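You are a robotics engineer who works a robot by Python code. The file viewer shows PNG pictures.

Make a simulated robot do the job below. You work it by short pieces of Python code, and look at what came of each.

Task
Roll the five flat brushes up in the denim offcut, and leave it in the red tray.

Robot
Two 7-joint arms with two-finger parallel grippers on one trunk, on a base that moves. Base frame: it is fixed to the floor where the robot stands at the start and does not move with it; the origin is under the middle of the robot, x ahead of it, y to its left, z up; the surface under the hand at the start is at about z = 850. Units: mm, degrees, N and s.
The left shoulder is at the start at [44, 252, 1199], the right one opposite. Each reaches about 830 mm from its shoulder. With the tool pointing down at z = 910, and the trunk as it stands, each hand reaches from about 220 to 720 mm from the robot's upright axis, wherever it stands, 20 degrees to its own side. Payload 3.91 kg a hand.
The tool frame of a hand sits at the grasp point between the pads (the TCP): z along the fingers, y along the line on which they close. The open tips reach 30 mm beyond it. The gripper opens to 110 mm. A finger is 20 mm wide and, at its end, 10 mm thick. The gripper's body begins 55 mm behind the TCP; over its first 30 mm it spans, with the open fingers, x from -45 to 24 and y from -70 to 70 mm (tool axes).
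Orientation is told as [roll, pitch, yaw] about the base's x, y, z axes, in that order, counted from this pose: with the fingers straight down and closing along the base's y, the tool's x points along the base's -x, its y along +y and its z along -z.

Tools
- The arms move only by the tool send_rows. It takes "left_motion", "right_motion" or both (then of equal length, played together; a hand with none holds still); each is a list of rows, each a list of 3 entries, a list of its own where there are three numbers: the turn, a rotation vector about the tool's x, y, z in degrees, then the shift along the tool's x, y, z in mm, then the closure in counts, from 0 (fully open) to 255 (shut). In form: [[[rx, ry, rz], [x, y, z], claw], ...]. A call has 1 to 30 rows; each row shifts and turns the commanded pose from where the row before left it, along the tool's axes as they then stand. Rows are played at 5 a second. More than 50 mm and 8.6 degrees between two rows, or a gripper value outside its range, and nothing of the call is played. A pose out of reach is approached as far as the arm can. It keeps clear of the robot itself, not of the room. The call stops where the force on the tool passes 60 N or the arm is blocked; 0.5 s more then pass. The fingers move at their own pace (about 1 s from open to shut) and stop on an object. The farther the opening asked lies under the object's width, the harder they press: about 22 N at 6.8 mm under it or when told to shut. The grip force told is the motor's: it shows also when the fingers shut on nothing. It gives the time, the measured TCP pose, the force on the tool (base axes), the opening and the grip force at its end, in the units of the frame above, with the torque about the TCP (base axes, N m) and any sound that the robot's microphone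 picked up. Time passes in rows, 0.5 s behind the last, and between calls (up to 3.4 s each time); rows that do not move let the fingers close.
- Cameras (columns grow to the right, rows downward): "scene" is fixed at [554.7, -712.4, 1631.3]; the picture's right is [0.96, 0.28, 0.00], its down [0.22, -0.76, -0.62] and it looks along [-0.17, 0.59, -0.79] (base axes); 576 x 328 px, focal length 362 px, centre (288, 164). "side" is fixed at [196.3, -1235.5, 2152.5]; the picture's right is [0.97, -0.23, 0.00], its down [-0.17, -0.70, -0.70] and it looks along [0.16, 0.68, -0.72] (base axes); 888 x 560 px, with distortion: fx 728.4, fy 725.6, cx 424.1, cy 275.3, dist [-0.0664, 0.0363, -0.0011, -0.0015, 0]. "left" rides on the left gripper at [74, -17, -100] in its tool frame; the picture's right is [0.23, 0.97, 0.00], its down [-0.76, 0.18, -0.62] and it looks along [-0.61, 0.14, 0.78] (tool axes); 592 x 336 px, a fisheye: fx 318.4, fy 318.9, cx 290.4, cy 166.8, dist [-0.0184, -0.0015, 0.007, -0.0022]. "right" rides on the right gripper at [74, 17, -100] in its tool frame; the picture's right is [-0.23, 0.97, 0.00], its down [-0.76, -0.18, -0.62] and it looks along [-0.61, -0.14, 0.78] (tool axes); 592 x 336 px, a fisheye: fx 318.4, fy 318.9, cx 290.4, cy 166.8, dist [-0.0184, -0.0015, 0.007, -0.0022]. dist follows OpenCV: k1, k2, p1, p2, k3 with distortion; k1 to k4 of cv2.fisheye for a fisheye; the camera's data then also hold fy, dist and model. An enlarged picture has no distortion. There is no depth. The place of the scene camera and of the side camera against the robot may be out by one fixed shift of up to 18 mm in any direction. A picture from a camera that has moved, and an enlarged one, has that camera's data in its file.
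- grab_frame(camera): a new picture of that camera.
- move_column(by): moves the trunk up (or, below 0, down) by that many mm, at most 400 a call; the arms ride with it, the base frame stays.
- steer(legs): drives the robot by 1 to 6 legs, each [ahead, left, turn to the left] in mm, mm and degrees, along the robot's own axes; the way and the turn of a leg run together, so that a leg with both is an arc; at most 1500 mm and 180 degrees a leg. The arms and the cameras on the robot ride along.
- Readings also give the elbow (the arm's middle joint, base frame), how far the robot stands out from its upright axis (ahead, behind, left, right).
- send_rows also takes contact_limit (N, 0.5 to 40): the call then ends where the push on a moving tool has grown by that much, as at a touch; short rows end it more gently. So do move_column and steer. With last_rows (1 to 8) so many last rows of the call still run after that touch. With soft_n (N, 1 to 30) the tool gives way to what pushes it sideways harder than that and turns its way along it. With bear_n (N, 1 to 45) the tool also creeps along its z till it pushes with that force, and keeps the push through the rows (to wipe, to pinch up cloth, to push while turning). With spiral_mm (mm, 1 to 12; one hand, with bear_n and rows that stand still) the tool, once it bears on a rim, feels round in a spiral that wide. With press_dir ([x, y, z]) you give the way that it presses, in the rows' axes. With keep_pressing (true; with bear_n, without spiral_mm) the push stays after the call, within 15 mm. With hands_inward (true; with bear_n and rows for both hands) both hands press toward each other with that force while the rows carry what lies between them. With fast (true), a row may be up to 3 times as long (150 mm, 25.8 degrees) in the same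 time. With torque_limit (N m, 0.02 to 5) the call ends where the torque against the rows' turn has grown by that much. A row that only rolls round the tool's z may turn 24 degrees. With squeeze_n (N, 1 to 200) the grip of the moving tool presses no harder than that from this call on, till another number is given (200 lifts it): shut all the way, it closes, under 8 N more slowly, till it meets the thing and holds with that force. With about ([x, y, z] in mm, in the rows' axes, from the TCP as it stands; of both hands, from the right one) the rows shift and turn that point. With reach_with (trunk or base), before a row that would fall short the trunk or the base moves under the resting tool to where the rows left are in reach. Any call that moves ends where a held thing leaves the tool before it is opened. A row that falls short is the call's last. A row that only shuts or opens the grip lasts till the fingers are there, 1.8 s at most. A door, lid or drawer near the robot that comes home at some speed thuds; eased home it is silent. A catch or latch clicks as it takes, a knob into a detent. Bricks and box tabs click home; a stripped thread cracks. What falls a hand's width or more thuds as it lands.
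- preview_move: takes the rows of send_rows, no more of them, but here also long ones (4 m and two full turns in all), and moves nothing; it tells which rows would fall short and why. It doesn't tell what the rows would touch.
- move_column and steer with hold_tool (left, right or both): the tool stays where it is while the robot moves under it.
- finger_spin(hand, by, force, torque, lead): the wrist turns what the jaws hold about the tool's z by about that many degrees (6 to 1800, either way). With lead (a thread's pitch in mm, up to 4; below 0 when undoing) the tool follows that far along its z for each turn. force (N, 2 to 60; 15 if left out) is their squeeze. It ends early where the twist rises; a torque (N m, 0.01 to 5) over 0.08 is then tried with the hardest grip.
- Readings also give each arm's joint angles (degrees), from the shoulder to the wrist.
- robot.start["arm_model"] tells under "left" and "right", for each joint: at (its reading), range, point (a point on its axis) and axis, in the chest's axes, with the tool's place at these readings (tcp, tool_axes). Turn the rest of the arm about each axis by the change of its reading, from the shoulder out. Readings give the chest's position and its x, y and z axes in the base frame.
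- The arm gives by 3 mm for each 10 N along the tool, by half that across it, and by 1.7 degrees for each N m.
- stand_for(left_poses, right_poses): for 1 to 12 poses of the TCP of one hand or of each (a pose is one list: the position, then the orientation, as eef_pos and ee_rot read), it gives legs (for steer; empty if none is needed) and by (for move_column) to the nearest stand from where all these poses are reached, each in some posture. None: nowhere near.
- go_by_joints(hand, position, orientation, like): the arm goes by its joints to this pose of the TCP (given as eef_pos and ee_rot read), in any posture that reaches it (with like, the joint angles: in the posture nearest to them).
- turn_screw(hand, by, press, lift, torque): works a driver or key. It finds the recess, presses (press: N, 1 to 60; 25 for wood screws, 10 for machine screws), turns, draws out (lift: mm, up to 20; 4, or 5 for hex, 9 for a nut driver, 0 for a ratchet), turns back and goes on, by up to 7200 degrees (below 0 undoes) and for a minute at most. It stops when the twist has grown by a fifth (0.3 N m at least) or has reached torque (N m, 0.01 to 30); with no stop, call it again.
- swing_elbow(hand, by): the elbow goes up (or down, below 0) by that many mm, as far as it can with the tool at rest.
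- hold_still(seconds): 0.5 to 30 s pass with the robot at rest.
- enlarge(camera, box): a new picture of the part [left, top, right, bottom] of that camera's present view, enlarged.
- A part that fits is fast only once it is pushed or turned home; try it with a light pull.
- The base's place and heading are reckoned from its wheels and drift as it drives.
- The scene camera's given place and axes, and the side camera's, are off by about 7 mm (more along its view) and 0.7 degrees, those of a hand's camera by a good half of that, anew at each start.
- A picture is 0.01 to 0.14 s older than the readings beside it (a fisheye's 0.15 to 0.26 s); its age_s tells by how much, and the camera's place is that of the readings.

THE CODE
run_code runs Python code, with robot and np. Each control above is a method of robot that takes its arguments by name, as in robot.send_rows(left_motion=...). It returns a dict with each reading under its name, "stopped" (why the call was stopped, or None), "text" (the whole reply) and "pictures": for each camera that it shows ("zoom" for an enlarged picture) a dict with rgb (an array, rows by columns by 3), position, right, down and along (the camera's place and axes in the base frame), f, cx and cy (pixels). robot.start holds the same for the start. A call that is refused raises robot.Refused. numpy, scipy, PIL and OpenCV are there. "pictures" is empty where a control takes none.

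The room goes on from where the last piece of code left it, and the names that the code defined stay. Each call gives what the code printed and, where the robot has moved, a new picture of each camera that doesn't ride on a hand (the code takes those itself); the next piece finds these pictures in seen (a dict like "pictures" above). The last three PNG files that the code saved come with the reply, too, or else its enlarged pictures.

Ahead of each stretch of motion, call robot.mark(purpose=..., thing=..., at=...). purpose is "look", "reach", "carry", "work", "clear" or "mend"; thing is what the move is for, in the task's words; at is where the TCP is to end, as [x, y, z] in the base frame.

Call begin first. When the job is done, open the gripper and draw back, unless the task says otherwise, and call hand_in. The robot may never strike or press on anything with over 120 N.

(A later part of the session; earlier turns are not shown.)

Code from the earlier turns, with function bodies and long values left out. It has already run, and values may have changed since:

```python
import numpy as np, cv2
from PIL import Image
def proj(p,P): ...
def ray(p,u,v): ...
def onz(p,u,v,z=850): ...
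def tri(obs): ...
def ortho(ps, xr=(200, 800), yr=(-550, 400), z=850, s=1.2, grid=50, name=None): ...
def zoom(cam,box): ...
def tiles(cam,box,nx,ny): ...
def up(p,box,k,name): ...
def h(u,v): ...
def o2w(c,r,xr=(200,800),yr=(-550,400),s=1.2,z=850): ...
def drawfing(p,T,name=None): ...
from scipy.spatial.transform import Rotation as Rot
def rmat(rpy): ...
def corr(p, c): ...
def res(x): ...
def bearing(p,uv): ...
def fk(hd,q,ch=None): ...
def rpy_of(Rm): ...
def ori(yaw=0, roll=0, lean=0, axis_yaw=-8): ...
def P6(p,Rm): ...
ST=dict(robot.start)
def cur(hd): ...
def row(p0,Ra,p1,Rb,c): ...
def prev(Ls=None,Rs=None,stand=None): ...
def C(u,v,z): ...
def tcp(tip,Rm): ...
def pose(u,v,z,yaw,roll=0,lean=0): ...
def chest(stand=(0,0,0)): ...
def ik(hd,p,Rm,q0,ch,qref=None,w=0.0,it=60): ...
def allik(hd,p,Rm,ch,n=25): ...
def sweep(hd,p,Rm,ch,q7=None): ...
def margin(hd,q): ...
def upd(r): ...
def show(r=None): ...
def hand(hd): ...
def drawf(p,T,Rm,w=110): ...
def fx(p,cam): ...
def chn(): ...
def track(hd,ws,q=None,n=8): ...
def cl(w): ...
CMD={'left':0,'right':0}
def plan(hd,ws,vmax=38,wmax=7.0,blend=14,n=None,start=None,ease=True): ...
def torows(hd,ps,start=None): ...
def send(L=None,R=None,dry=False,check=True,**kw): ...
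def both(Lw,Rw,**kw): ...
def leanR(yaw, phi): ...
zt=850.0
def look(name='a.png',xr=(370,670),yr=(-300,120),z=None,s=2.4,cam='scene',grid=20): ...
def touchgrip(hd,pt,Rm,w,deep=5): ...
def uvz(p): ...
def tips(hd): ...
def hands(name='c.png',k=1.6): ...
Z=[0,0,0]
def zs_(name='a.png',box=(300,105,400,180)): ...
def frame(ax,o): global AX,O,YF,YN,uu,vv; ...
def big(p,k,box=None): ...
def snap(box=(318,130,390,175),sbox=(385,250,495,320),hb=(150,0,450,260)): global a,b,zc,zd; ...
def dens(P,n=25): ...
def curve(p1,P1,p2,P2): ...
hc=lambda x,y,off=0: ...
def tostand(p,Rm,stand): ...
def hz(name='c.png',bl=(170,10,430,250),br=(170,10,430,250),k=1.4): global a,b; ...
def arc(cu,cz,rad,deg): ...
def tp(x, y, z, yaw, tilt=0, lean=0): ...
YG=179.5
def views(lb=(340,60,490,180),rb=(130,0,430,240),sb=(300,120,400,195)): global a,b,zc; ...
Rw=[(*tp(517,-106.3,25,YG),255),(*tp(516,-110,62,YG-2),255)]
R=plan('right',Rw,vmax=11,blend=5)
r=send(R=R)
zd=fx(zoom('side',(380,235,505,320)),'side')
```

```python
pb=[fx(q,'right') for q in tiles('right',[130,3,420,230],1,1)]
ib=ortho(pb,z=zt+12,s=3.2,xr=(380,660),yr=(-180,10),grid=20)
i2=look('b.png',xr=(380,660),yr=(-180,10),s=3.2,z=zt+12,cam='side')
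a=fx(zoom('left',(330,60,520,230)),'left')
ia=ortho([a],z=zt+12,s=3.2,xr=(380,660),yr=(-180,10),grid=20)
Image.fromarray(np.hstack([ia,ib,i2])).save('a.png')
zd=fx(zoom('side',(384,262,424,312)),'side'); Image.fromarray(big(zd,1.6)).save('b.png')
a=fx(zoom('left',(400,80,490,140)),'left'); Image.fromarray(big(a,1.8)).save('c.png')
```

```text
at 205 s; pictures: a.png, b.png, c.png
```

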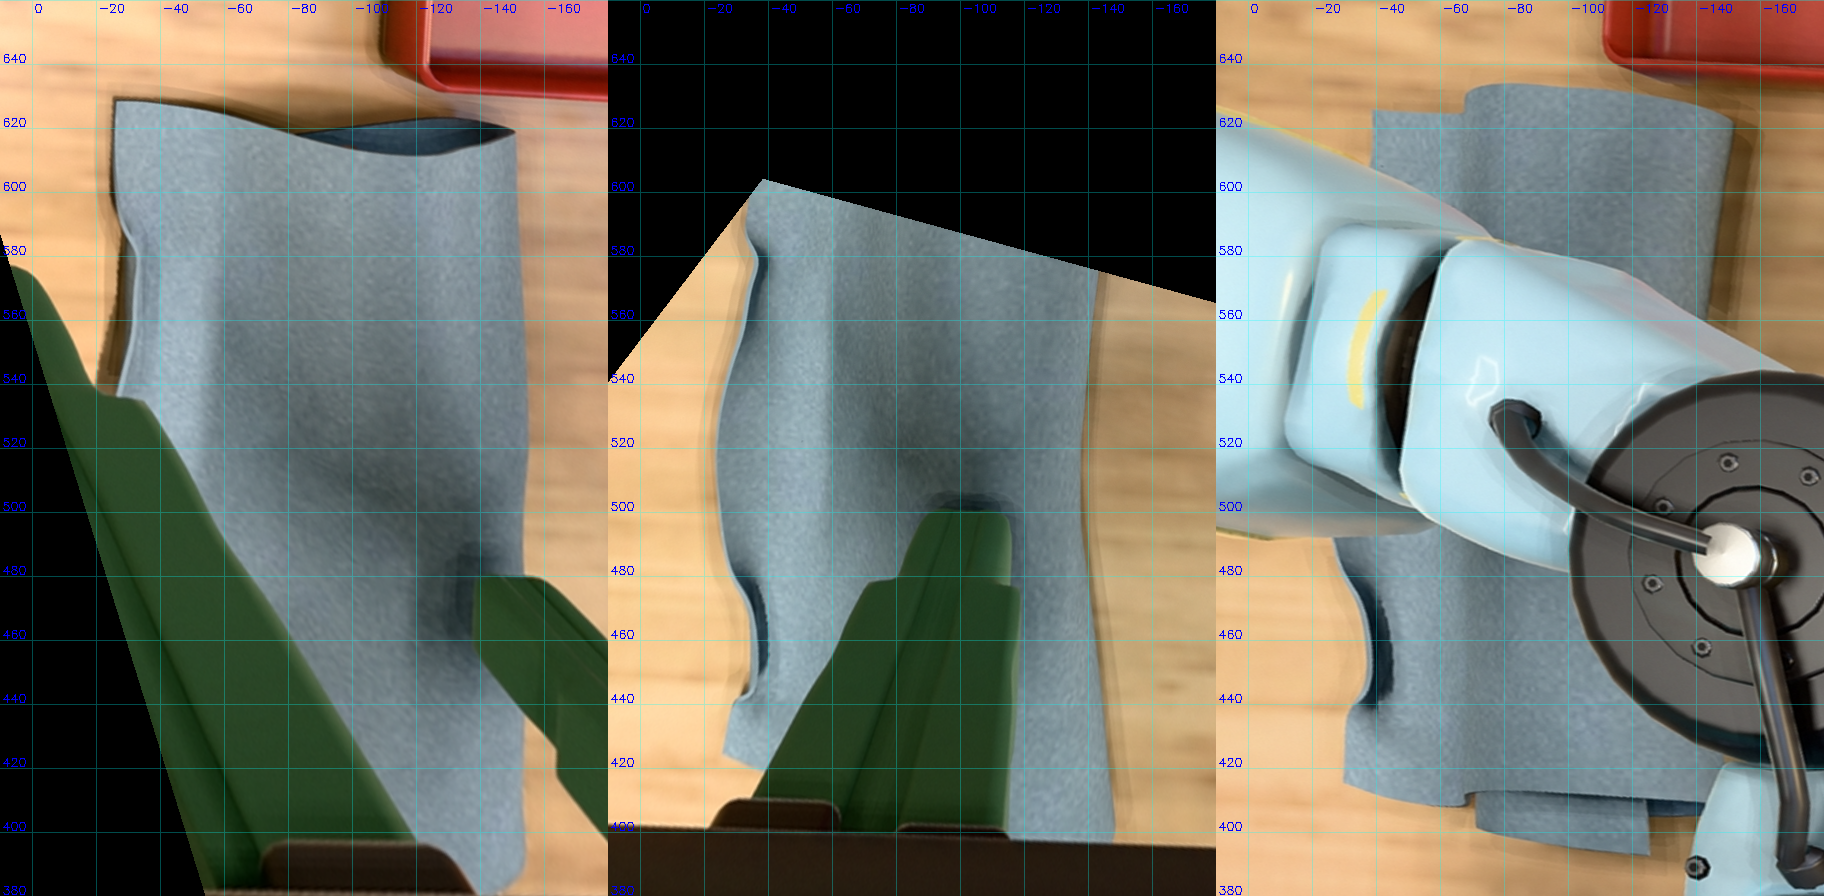

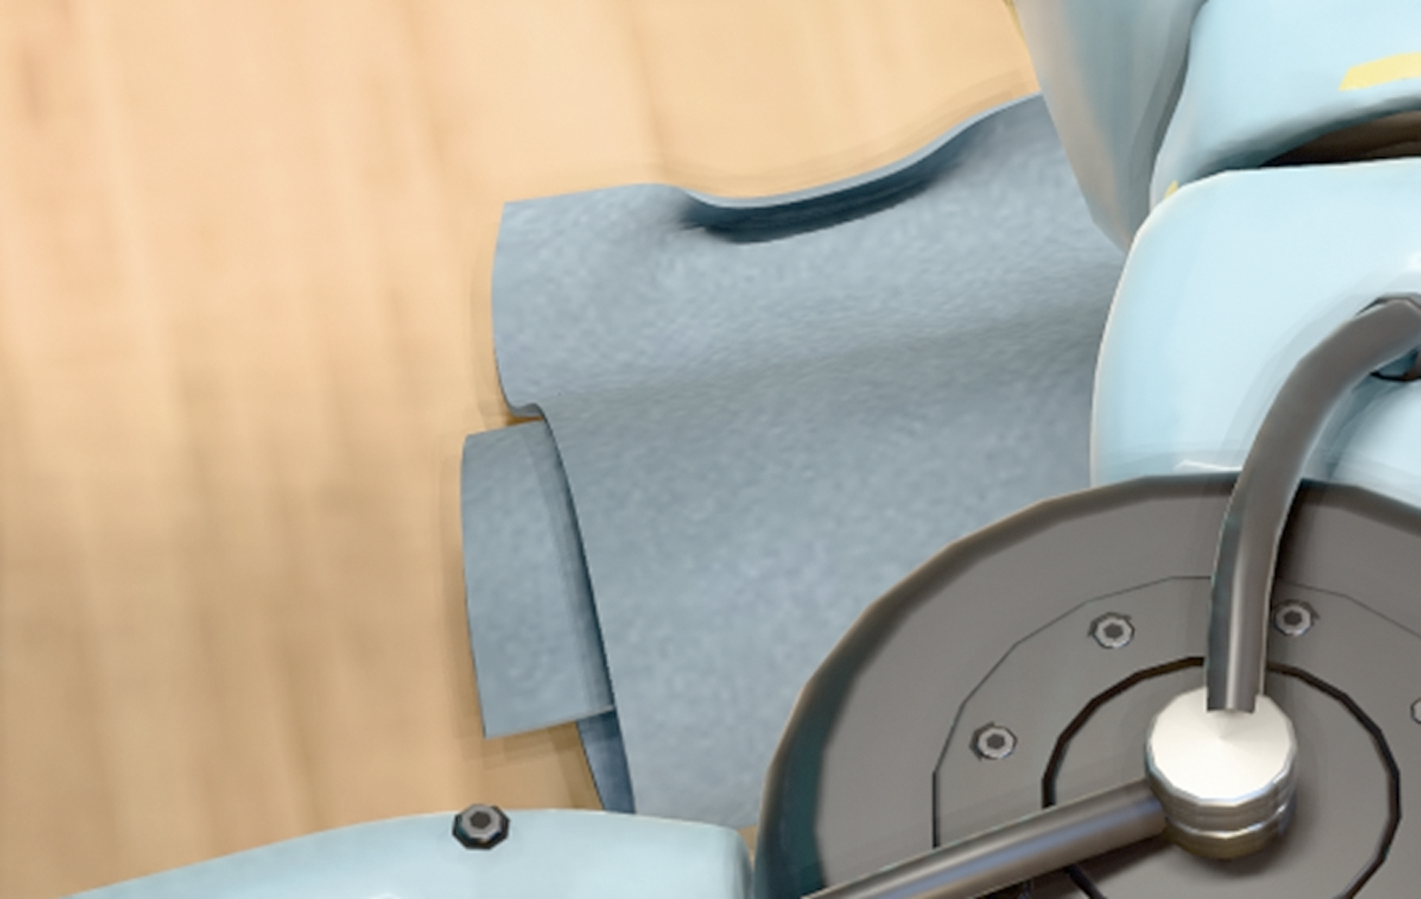

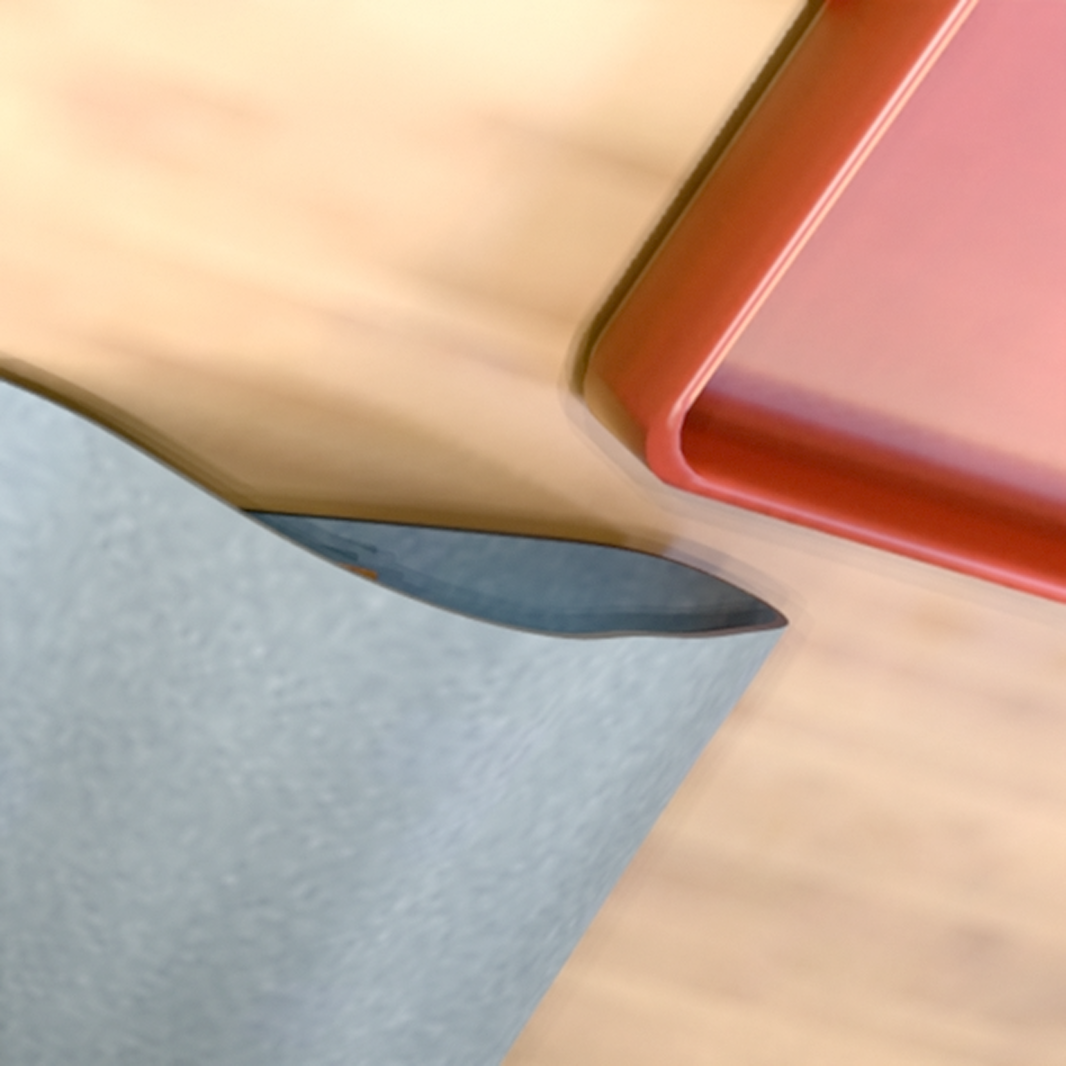

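```python
def ends(cx,cy,z,yaw,tilt=0,half=97.5,ll=0,lr=0):
    # roll's middle, heading of its axis (near end -> far end) = yaw-180; returns poses of left (near end) and right (far end) hands
    ax=np.radians(yaw-180); d=np.array([np.cos(ax),np.sin(ax),0]); w=np.array([-d[1],d[0],0])   # w: tail side
    out=[]
    for sgn,ln in ((-1,ll),(1,lr)):
        Rm=Rot.from_rotvec(-d*np.radians(tilt)).as_matrix()@Rot.from_rotvec(w*np.radians(ln)).as_matrix()@rmat([0,0,yaw])
        p=np.array([cx,cy,850+z])+sgn*half*d
        out.append((p-30*Rm[:,2],Rm))
    return out
print(ends(515,-105,4,179.5,10)[0][1][:,2], ends(515,-105,4,179.5,0,ll=-8)[0][1][:,2])
for tilt,ll,cy in [(0,0,-267),(0,0,-250),(0,-8,-255),(-8,-5,-255),(-12,0,-255)]:
    seq=[ends(515,-100,70,179.5,ll=ll),ends(515,-100,3,179.5,ll=ll),ends(500,-110,90,179.5,ll=ll),ends(530,-200,90,133,ll=ll),ends(565,cy,80,86.7,ll=ll),ends(676,cy,32,86.7,tilt,ll=ll),ends(672,cy,6,86.7,tilt,ll=ll)]
    print(tilt,ll,cy,prev(Ls=[(*tp(480,30,120,179.5),200)]+[(*s[0],200) for s in seq],Rs=[(*tp(613,-100,70,179.5),200)]+[(*s[1],200) for s in seq]))
print(prev(Rs=[(*tp(517,-47,3,179.5),255),(*tp(517,-5,3,179.5),255)]))
```

```text
[-0.  -0.2 -1. ] [ 0.1 -0.  -1. ]
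0 0 -267 left hand would fall short: row 7, 8 (row 7: the arm would meet the robot's body; short by 16.0 mm and 0.0 degrees; no clear posture reaches the last pose from here; it does with the base 71.0 mm ahead and -71.0 to the left and the trunk moved by -300.0; with reach_with the robot looks for a place from which the rows are in reach)
0 0 -250 left hand would fall short: row 7, 8 (row 7: the arm is stretched; short by 7.0 mm and 0.0 degrees; the last pose is in reach with the trunk moved by -150.0 mm; with reach_with the robot looks for a place from which the rows are in reach)
0 -8 -255 every row is in reach
-8 -5 -255 every row is in reach
-12 0 -255 every row is in reach
every row is in reach
at 205 s; pictures: scene, side
```

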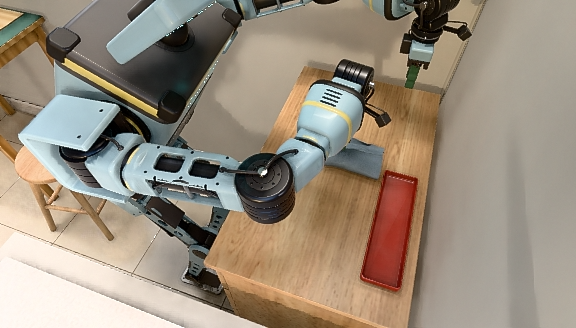

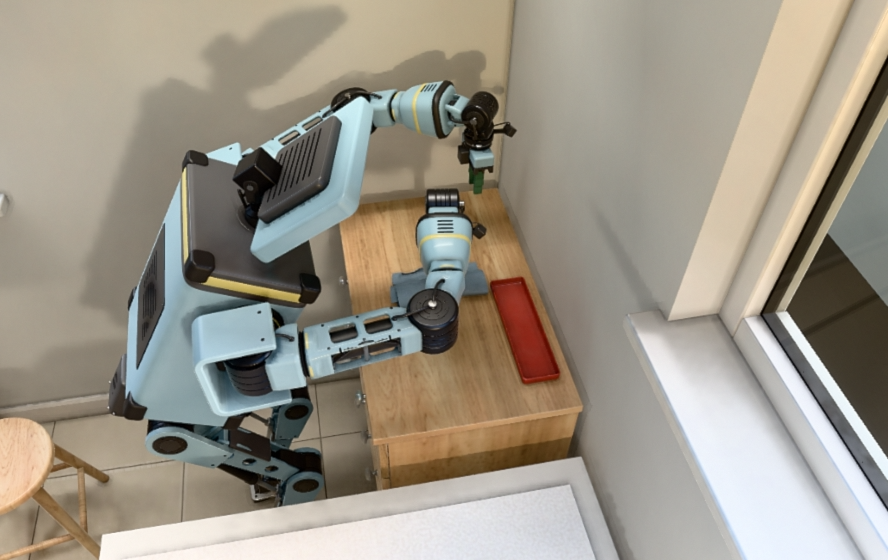

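```python
Rw=[(*tp(517,-62,58,YG),255),(*tp(517,-47,36,YG),255),(*tp(517,-47,5,YG),255)]
R=plan('right',Rw,vmax=20,blend=8)
robot.mark(purpose='mend',thing='denim offcut',at=[517.,-10.,882.])
r=send(R=R); show(r); print(tips('right'))
r=upd(robot.send_rows(right_motion=[[Z,Z,255]]*3,bear_n=3)); show(r); print(tips('right'))
views(lb=(300,60,520,230),rb=(150,0,490,260),sb=(300,110,400,195))
```

```text
stopped: stopped in row 2 (right hand): the held thing left the tool; the commanded pose is now the measured one
left pos [647.9, 66.1, 1041.0] rot [-0.1, -0.2, 179.3] F [0.6, -0.4, -0.5] w 29.6 g 0.0 
    q [134.1, 26.6, -90.6, 61.9, -81.5, 101.0, 35.4] elbow [386.6, 219.5, 1169.1]
right pos [515.2, -109.3, 941.1] rot [-0.2, 0.0, 177.6] F [-0.2, 0.1, -0.7] w 0.0 g 7.7 
    q [121.9, 4.4, -85.8, 81.8, 91.1, -94.4, -100.0] elbow [418.3, -402.7, 1105.5]
base [14.7, -155.7, 0.0] chest [68.1, -155.1, 1104.1] t 205.7
[131.2  -3.7  61.1]
stopped: None
left pos [647.9, 66.3, 1041.0] rot [-0.1, -0.2, 179.3] F [0.0, 0.4, 0.7] w 29.6 g 0.0 
    q [134.1, 26.6, -90.6, 61.9, -81.5, 101.0, 35.4] elbow [386.6, 219.5, 1169.1]
right pos [516.5, -108.6, 937.4] rot [-0.2, 0.0, 177.6] F [-0.1, -0.2, 0.2] w 0.0 g 6.8 
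    q [121.6, 4.4, -85.9, 81.8, 90.8, -94.1, -100.0] elbow [419.1, -403.4, 1102.1]
base [14.7, -155.6, 0.0] chest [68.1, -154.9, 1104.1] t 206.6
[130.5  -2.4  57.4]
at 207 s; pictures: scene, side, c.png, a.png
```

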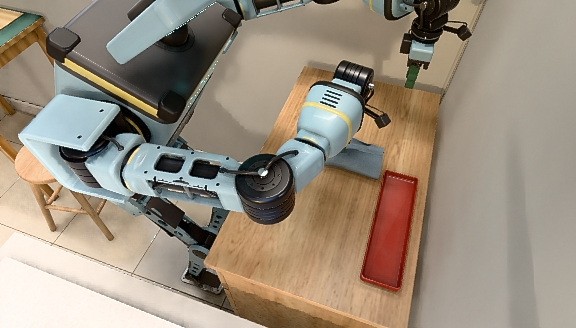

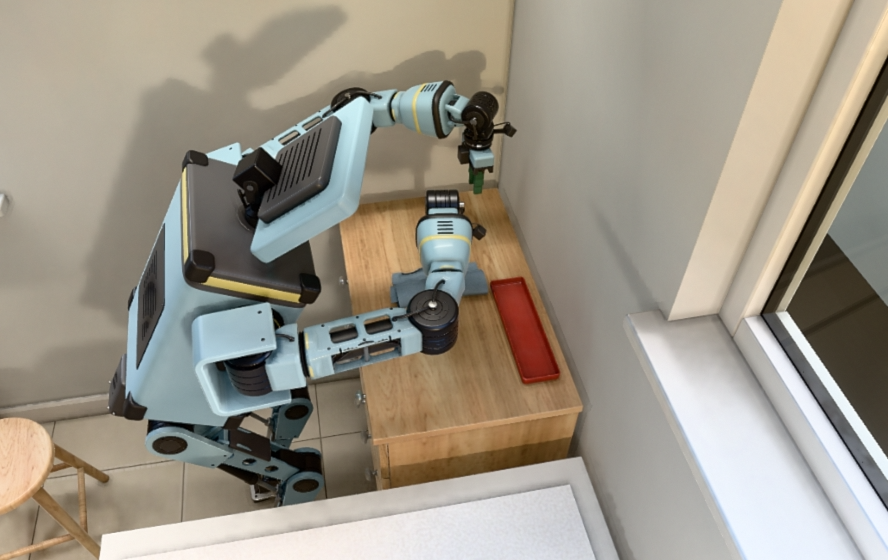

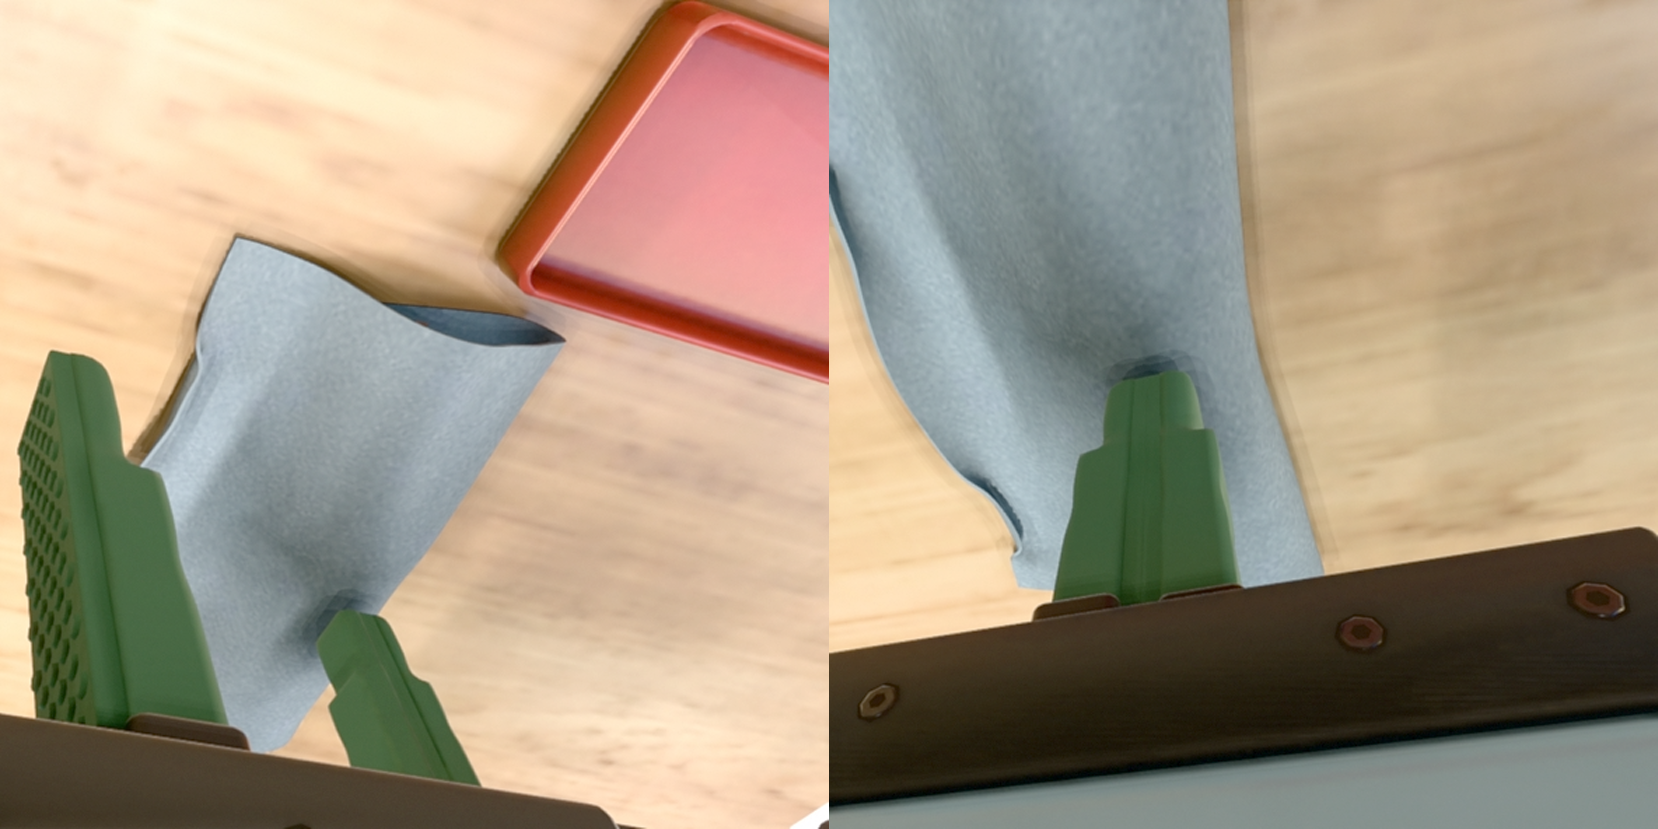

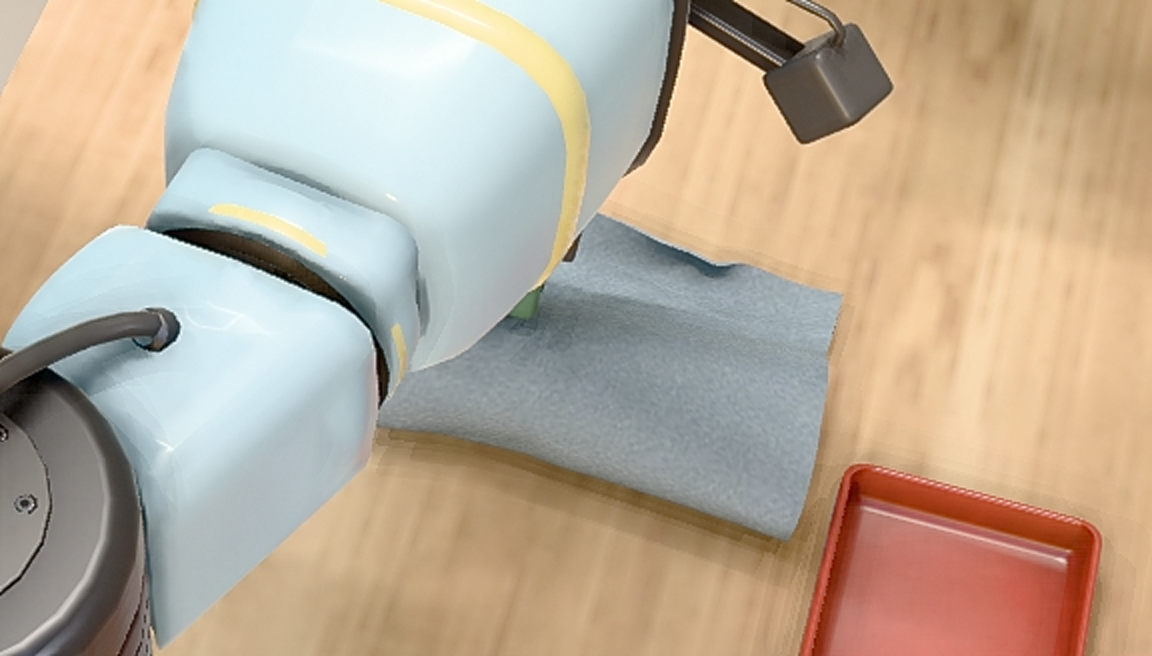

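```python
c=cl(6); p,Rc=cur('right'); CMD['right']=c
Rw=[(*tp(517,-62,58,YG),c),(*tp(517,-45,36,YG),c),(*tp(517,-45,5,YG),c)]
R=plan('right',Rw,vmax=20,blend=8)
robot.mark(purpose='mend',thing='denim offcut',at=[517.,-10.,882.])
r=send(R=R,squeeze_n=200); show(r); print(tips('right'))
if r['stopped'] is None:
    r=upd(robot.send_rows(right_motion=[[Z,Z,c]]*3,bear_n=3)); show(r); print(tips('right'))
views(lb=(300,60,520,230),rb=(150,0,490,260),sb=(300,110,400,195))
```

```text
stopped: None
left pos [647.9, 66.3, 1041.0] rot [-0.1, -0.2, 179.3] F [0.1, 1.1, 0.6] w 29.6 g 0.1 
    q [134.1, 26.6, -90.6, 62.0, -81.5, 100.9, 35.4] elbow [386.6, 219.5, 1169.1]
right pos [515.7, -46.7, 884.3] rot [-0.2, -0.2, 179.2] F [0.3, 0.1, 0.5] w 5.9 g 0.0 
    q [117.2, -6.9, -89.7, 68.8, 87.2, -89.5, -103.6] elbow [411.2, -338.2, 1077.5]
base [14.7, -155.6, 0.0] chest [68.0, -154.9, 1104.5] t 208.5
[68.6 -3.8  4.3]
stopped: None
left pos [647.8, 66.4, 1041.1] rot [-0.1, -0.2, 179.4] F [-0.5, 0.3, 0.5] w 29.6 g 0.0 
    q [134.1, 26.6, -90.6, 62.0, -81.5, 100.9, 35.4] elbow [386.6, 219.5, 1169.1]
right pos [517.3, -46.0, 882.1] rot [-0.3, -0.1, 179.3] F [0.1, -0.8, 4.6] w 6.0 g 0.1 
    q [116.9, -6.9, -89.8, 68.8, 87.0, -89.3, -103.6] elbow [411.0, -335.8, 1076.7]
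base [14.8, -155.6, 0.0] chest [67.9, -155.0, 1104.6] t 209.4
[67.9 -2.2  2.1]
at 209 s; pictures: scene, side, c.png, a.png
```

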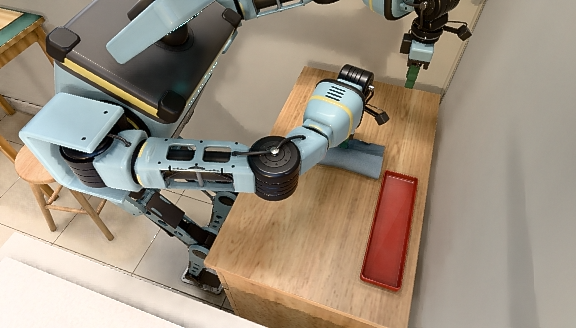

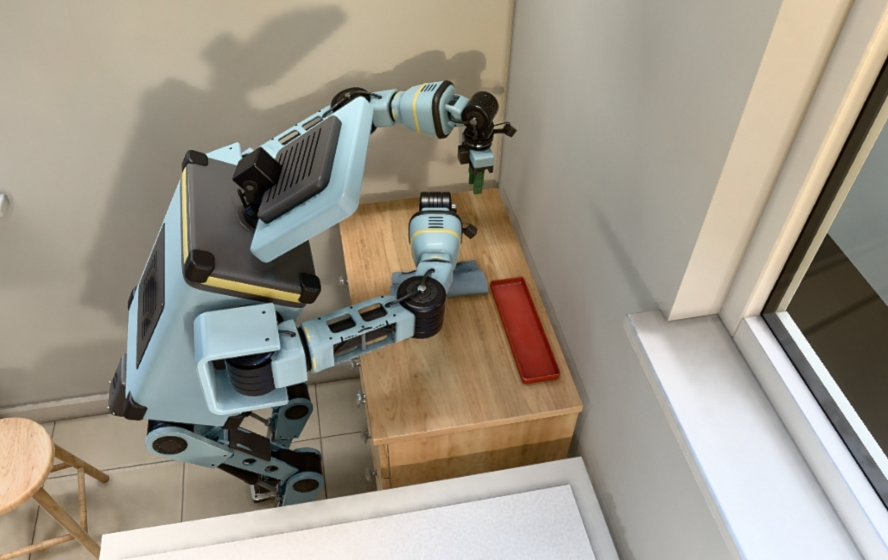

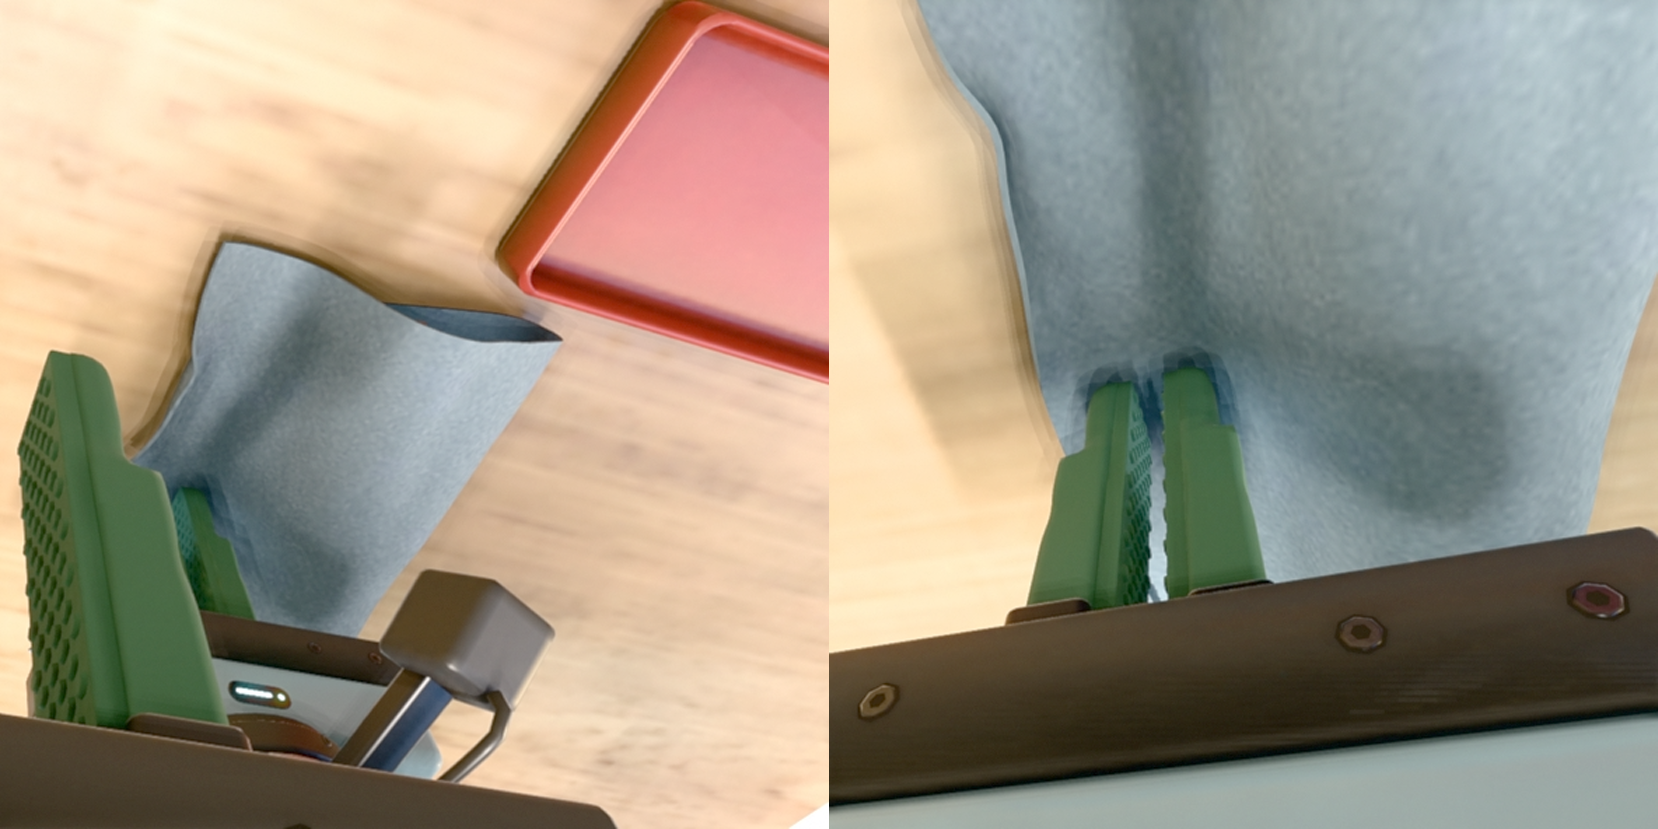

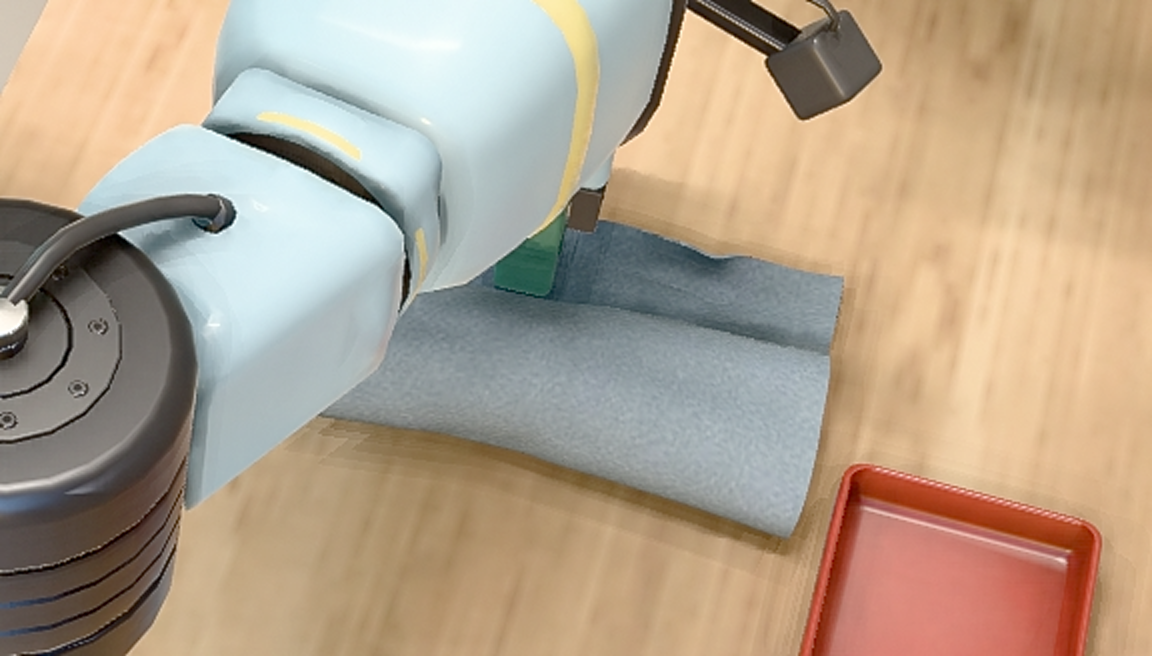

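```python
p,Rc=cur('right'); d=Rc.T@np.array([0,1.,0])
rows=[[Z,[float(x) for x in d*s],c] for s in (3,6,7,7,7,4,2)]
r=upd(robot.send_rows(right_motion=rows,bear_n=2.5)); show(r); print(tips('right'))
views(lb=(300,60,520,230),rb=(190,0,530,260),sb=(300,110,400,195))
i2=look('b.png',xr=(380,660),yr=(-170,40),s=3,z=zt+12,cam='side')
i1=look('b.png',xr=(380,660),yr=(-170,40),s=3,z=zt+12)
ia=ortho([a],z=zt+12,s=3,xr=(380,660),yr=(-170,40),grid=20)
Image.fromarray(np.hstack([ia,i1,i2])).save('b.png')
```

```text
stopped: None
left pos [647.8, 66.2, 1041.1] rot [-0.1, -0.2, 179.3] F [-0.6, -1.2, -0.5] w 29.6 g 0.0 
    q [134.1, 26.6, -90.6, 62.0, -81.5, 100.9, 35.4] elbow [386.6, 219.5, 1169.1]
right pos [516.7, -10.5, 880.6] rot [-0.2, -0.1, 179.2] F [0.5, -0.5, 2.3] w 5.9 g 0.0 
    q [116.7, -14.0, -89.3, 59.4, 86.4, -89.6, -105.8] elbow [402.9, -298.1, 1075.2]
base [14.7, -155.6, 0.0] chest [67.9, -155.0, 1104.5] t 211.1
[32.4 -3.1  0.6]
at 211 s; pictures: scene, side, c.png, a.png, b.png
```

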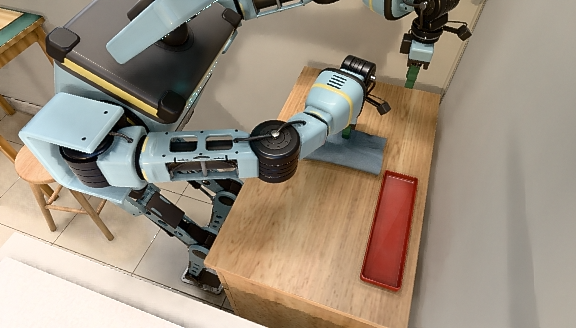

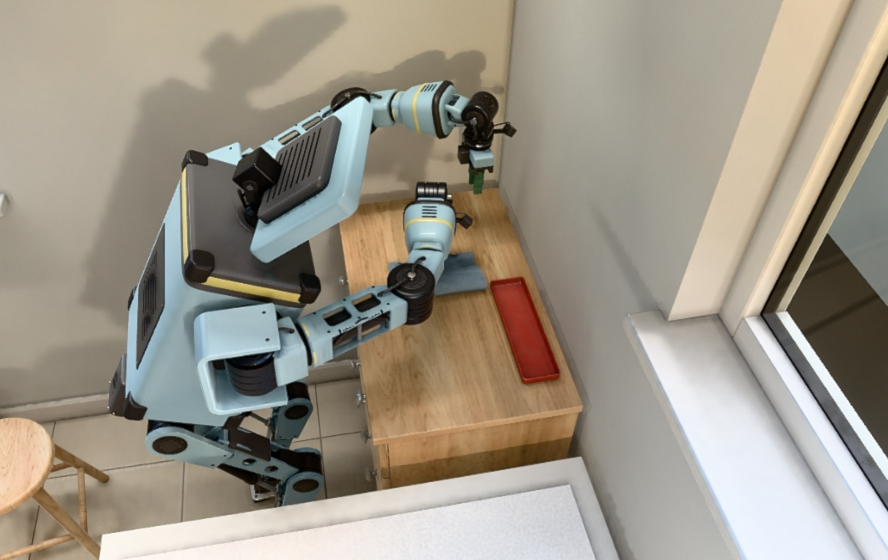

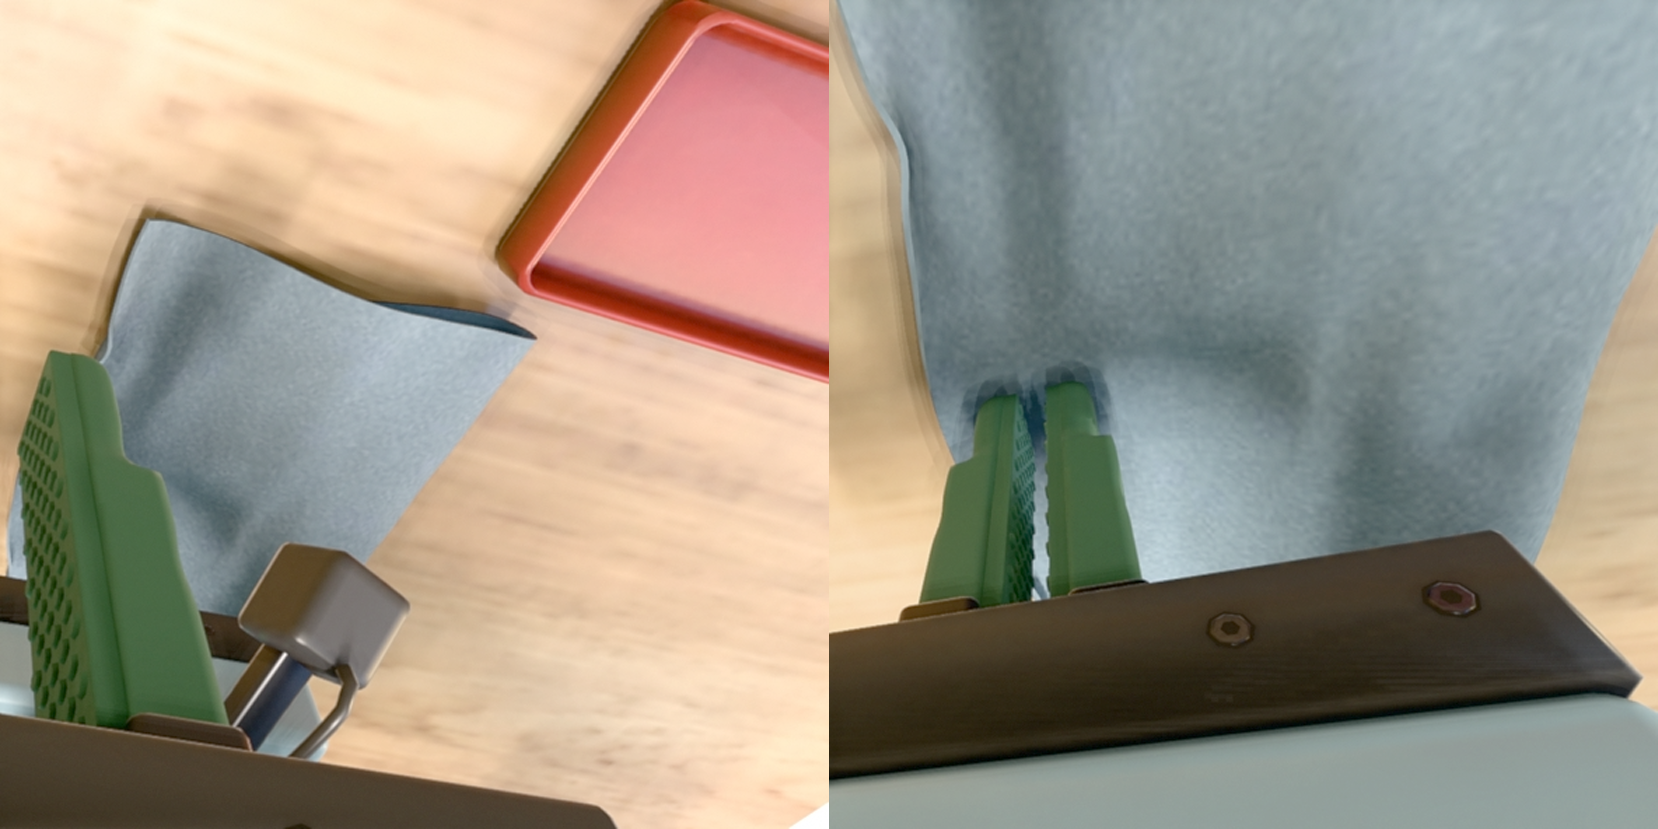

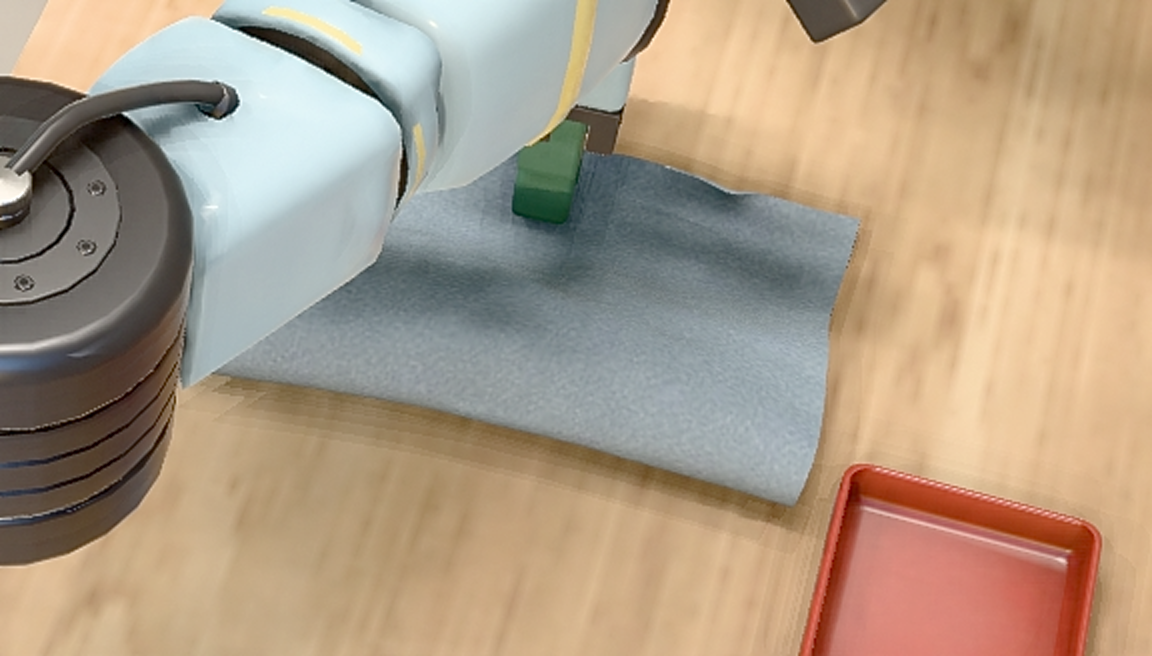

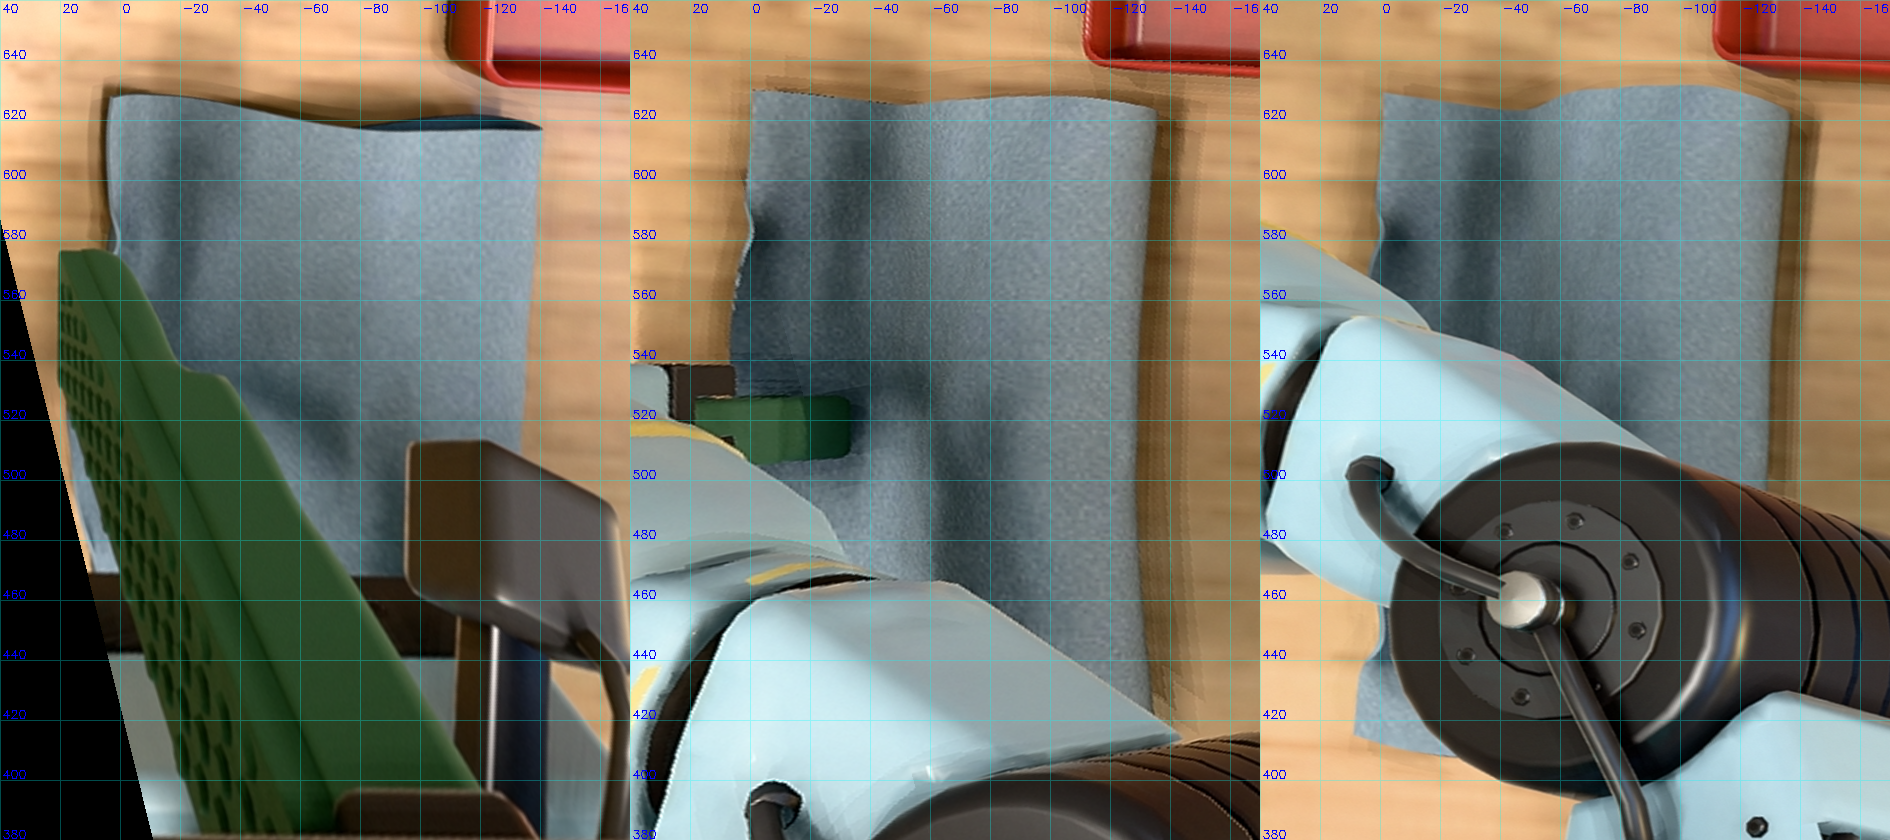

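```python
E=ends(515.5,-107,55,179.5,ll=-8)
print('A'); q=track('left',[tp(570,0,150,179.5),tp(500,-50,130,179.5),tp(440,-90,100,179.5,-5),E[0],ends(515.5,-107,3,179.5,ll=-8)[0],ends(500,-115,85,179.5,ll=-8)[0],ends(530,-200,85,133,ll=-8)[0],ends(565,-255,80,86.7,ll=-8)[0],ends(676,-255,32,86.7,ll=-8)[0],ends(672,-255,6,86.7,ll=-8)[0]])
print('B'); q=track('left',[tp(540,50,150,179.5),tp(450,20,130,179.5),tp(425,-50,100,179.5,-5),E[0]])
print('R'); q=track('right',[tp(520,-20,55,179.5),tp(590,-190,70,179.5),E[1],ends(515.5,-107,3,179.5,ll=-8)[1],ends(500,-115,85,179.5,ll=-8)[1],ends(530,-200,85,133,ll=-8)[1],ends(565,-255,80,86.7,ll=-8)[1],ends(676,-255,32,86.7,ll=-8)[1],ends(672,-255,6,86.7,ll=-8)[1]])
```

```text
A
   [ 570.    0. 1030.] err 0.0 [134.1  29.8 -89.2  85.7 -78.4  98.6  56.2] elbow [ 379.1  237.1 1168.3]
   [ 500.  -50. 1010.] err 0.0 [133.5  29.1 -88.9 101.2 -77.   95.1  72.3] elbow [ 381.6  233.1 1165.8]
   [437.4 -90.  979.9] err 0.0 [133.   26.1 -90.3 115.8 -82.3  89.7  89. ] elbow [ 388.9  217.  1163.8]
   [ 413.8 -106.1  934.7] err 0.0 [129.9  23.3 -94.3 121.6 -90.5  86.   97.6] elbow [ 397.9  201.8 1146.1]
   [ 413.8 -106.1  882.7] err 0.0 [125.1  22.8 -99.2 121.6 -98.   82.6  99.1] elbow [ 402.2  199.  1116.9]
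   [ 398.3 -114.1  964.7] err 0.0 [132.8  21.8 -91.1 122.5 -86.   88.1 100. ] elbow [ 397.   193.6 1164.1]
   [ 460.7 -125.6  964.7] err 0.0 [128.7  22.9 -89.1 110.3 -86.4  85.1  40.6] elbow [ 399.4  199.2 1142. ]
   [ 570.9 -153.5  959.7] err 0.0 [124.6  12.  -87.2  76.7 -82.8  87.5 -28.3] elbow [ 415.4  137.5 1121.6]
   [ 681.9 -153.5  911.7] err 0.0 [120.4  -9.6 -88.6  23.  -84.2  86.8 -61. ] elbow [ 408.1   12.7 1096.5]
   [ 677.9 -153.5  885.7] err 0.0 [118.   -7.4 -89.3  27.8 -85.   84.3 -58.6] elbow [ 410.9   25.1 1082.6]
B
   [ 540.   50. 1030.] err 0.0 [134.8  39.8 -88.9  95.7 -77.6  99.2  56.4] elbow [ 350.4  287.3 1164.6]
   [ 450.   20. 1010.] err 0.0 [134.8  43.5 -88.2 116.6 -75.1  95.7  73.4] elbow [ 337.6  305.  1161.6]
   [422.4 -50.  979.9] err 0.0 [133.4  33.6 -90.1 122.6 -81.8  90.   88.4] elbow [ 370.6  256.6 1161.8]
   [ 413.8 -106.1  934.7] err 0.0 [129.8  23.3 -94.2 121.6 -90.6  86.1  97.6] elbow [ 398.   201.8 1145.5]
R
   [520. -20. 935.] err 0.0 [ 121.5  -12.5  -85.9   60.8   89.3  -94.  -106.1] elbow [ 403.8 -305.2 1104.1]
   [ 590. -190.  950.] err 0.0 [ 122.1   11.6  -84.8   72.8   90.1  -95.9 -118.1] elbow [ 417.5 -444.  1108.3]
   [ 613.  -107.9  935. ] err 0.0 [ 121.6   -5.9  -86.    49.2   88.6  -93.9 -124.3] elbow [ 413.3 -342.4 1105.1]
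   [ 613.  -107.9  883. ] err 0.0 [ 117.    -5.8  -88.3   49.4   86.4  -89.5 -124.3] elbow [ 413.2 -343.1 1077.6]
   [ 597.5 -115.9  965. ] err 0.0 [ 124.    -2.3  -84.5   56.7   90.3  -96.6 -120.2] elbow [ 415.9 -362.9 1119.6]
   [ 596.5 -271.3  965. ] err 0.0 [123.   22.9 -83.8  79.1  91.2 -97.7 -76.5] elbow [ 403.5 -508.5 1113.4]
   [ 559.4 -352.3  960. ] err 0.0 [122.2  38.2 -83.5  94.2  92.2 -97.6 -30.4] elbow [ 365.7 -588.8 1108. ]
   [ 670.4 -352.3  912. ] err 0.0 [119.1  22.8 -86.2  58.7  87.4 -92.4 -50.8] elbow [ 404.2 -508.  1090.6]
   [ 666.4 -352.3  886. ] err 0.0 [116.8  23.6 -86.9  60.4  86.5 -90.  -49.9] elbow [ 402.4 -512.1 1077.7]
at 211 s; pictures: none, as the robot has not moved
```

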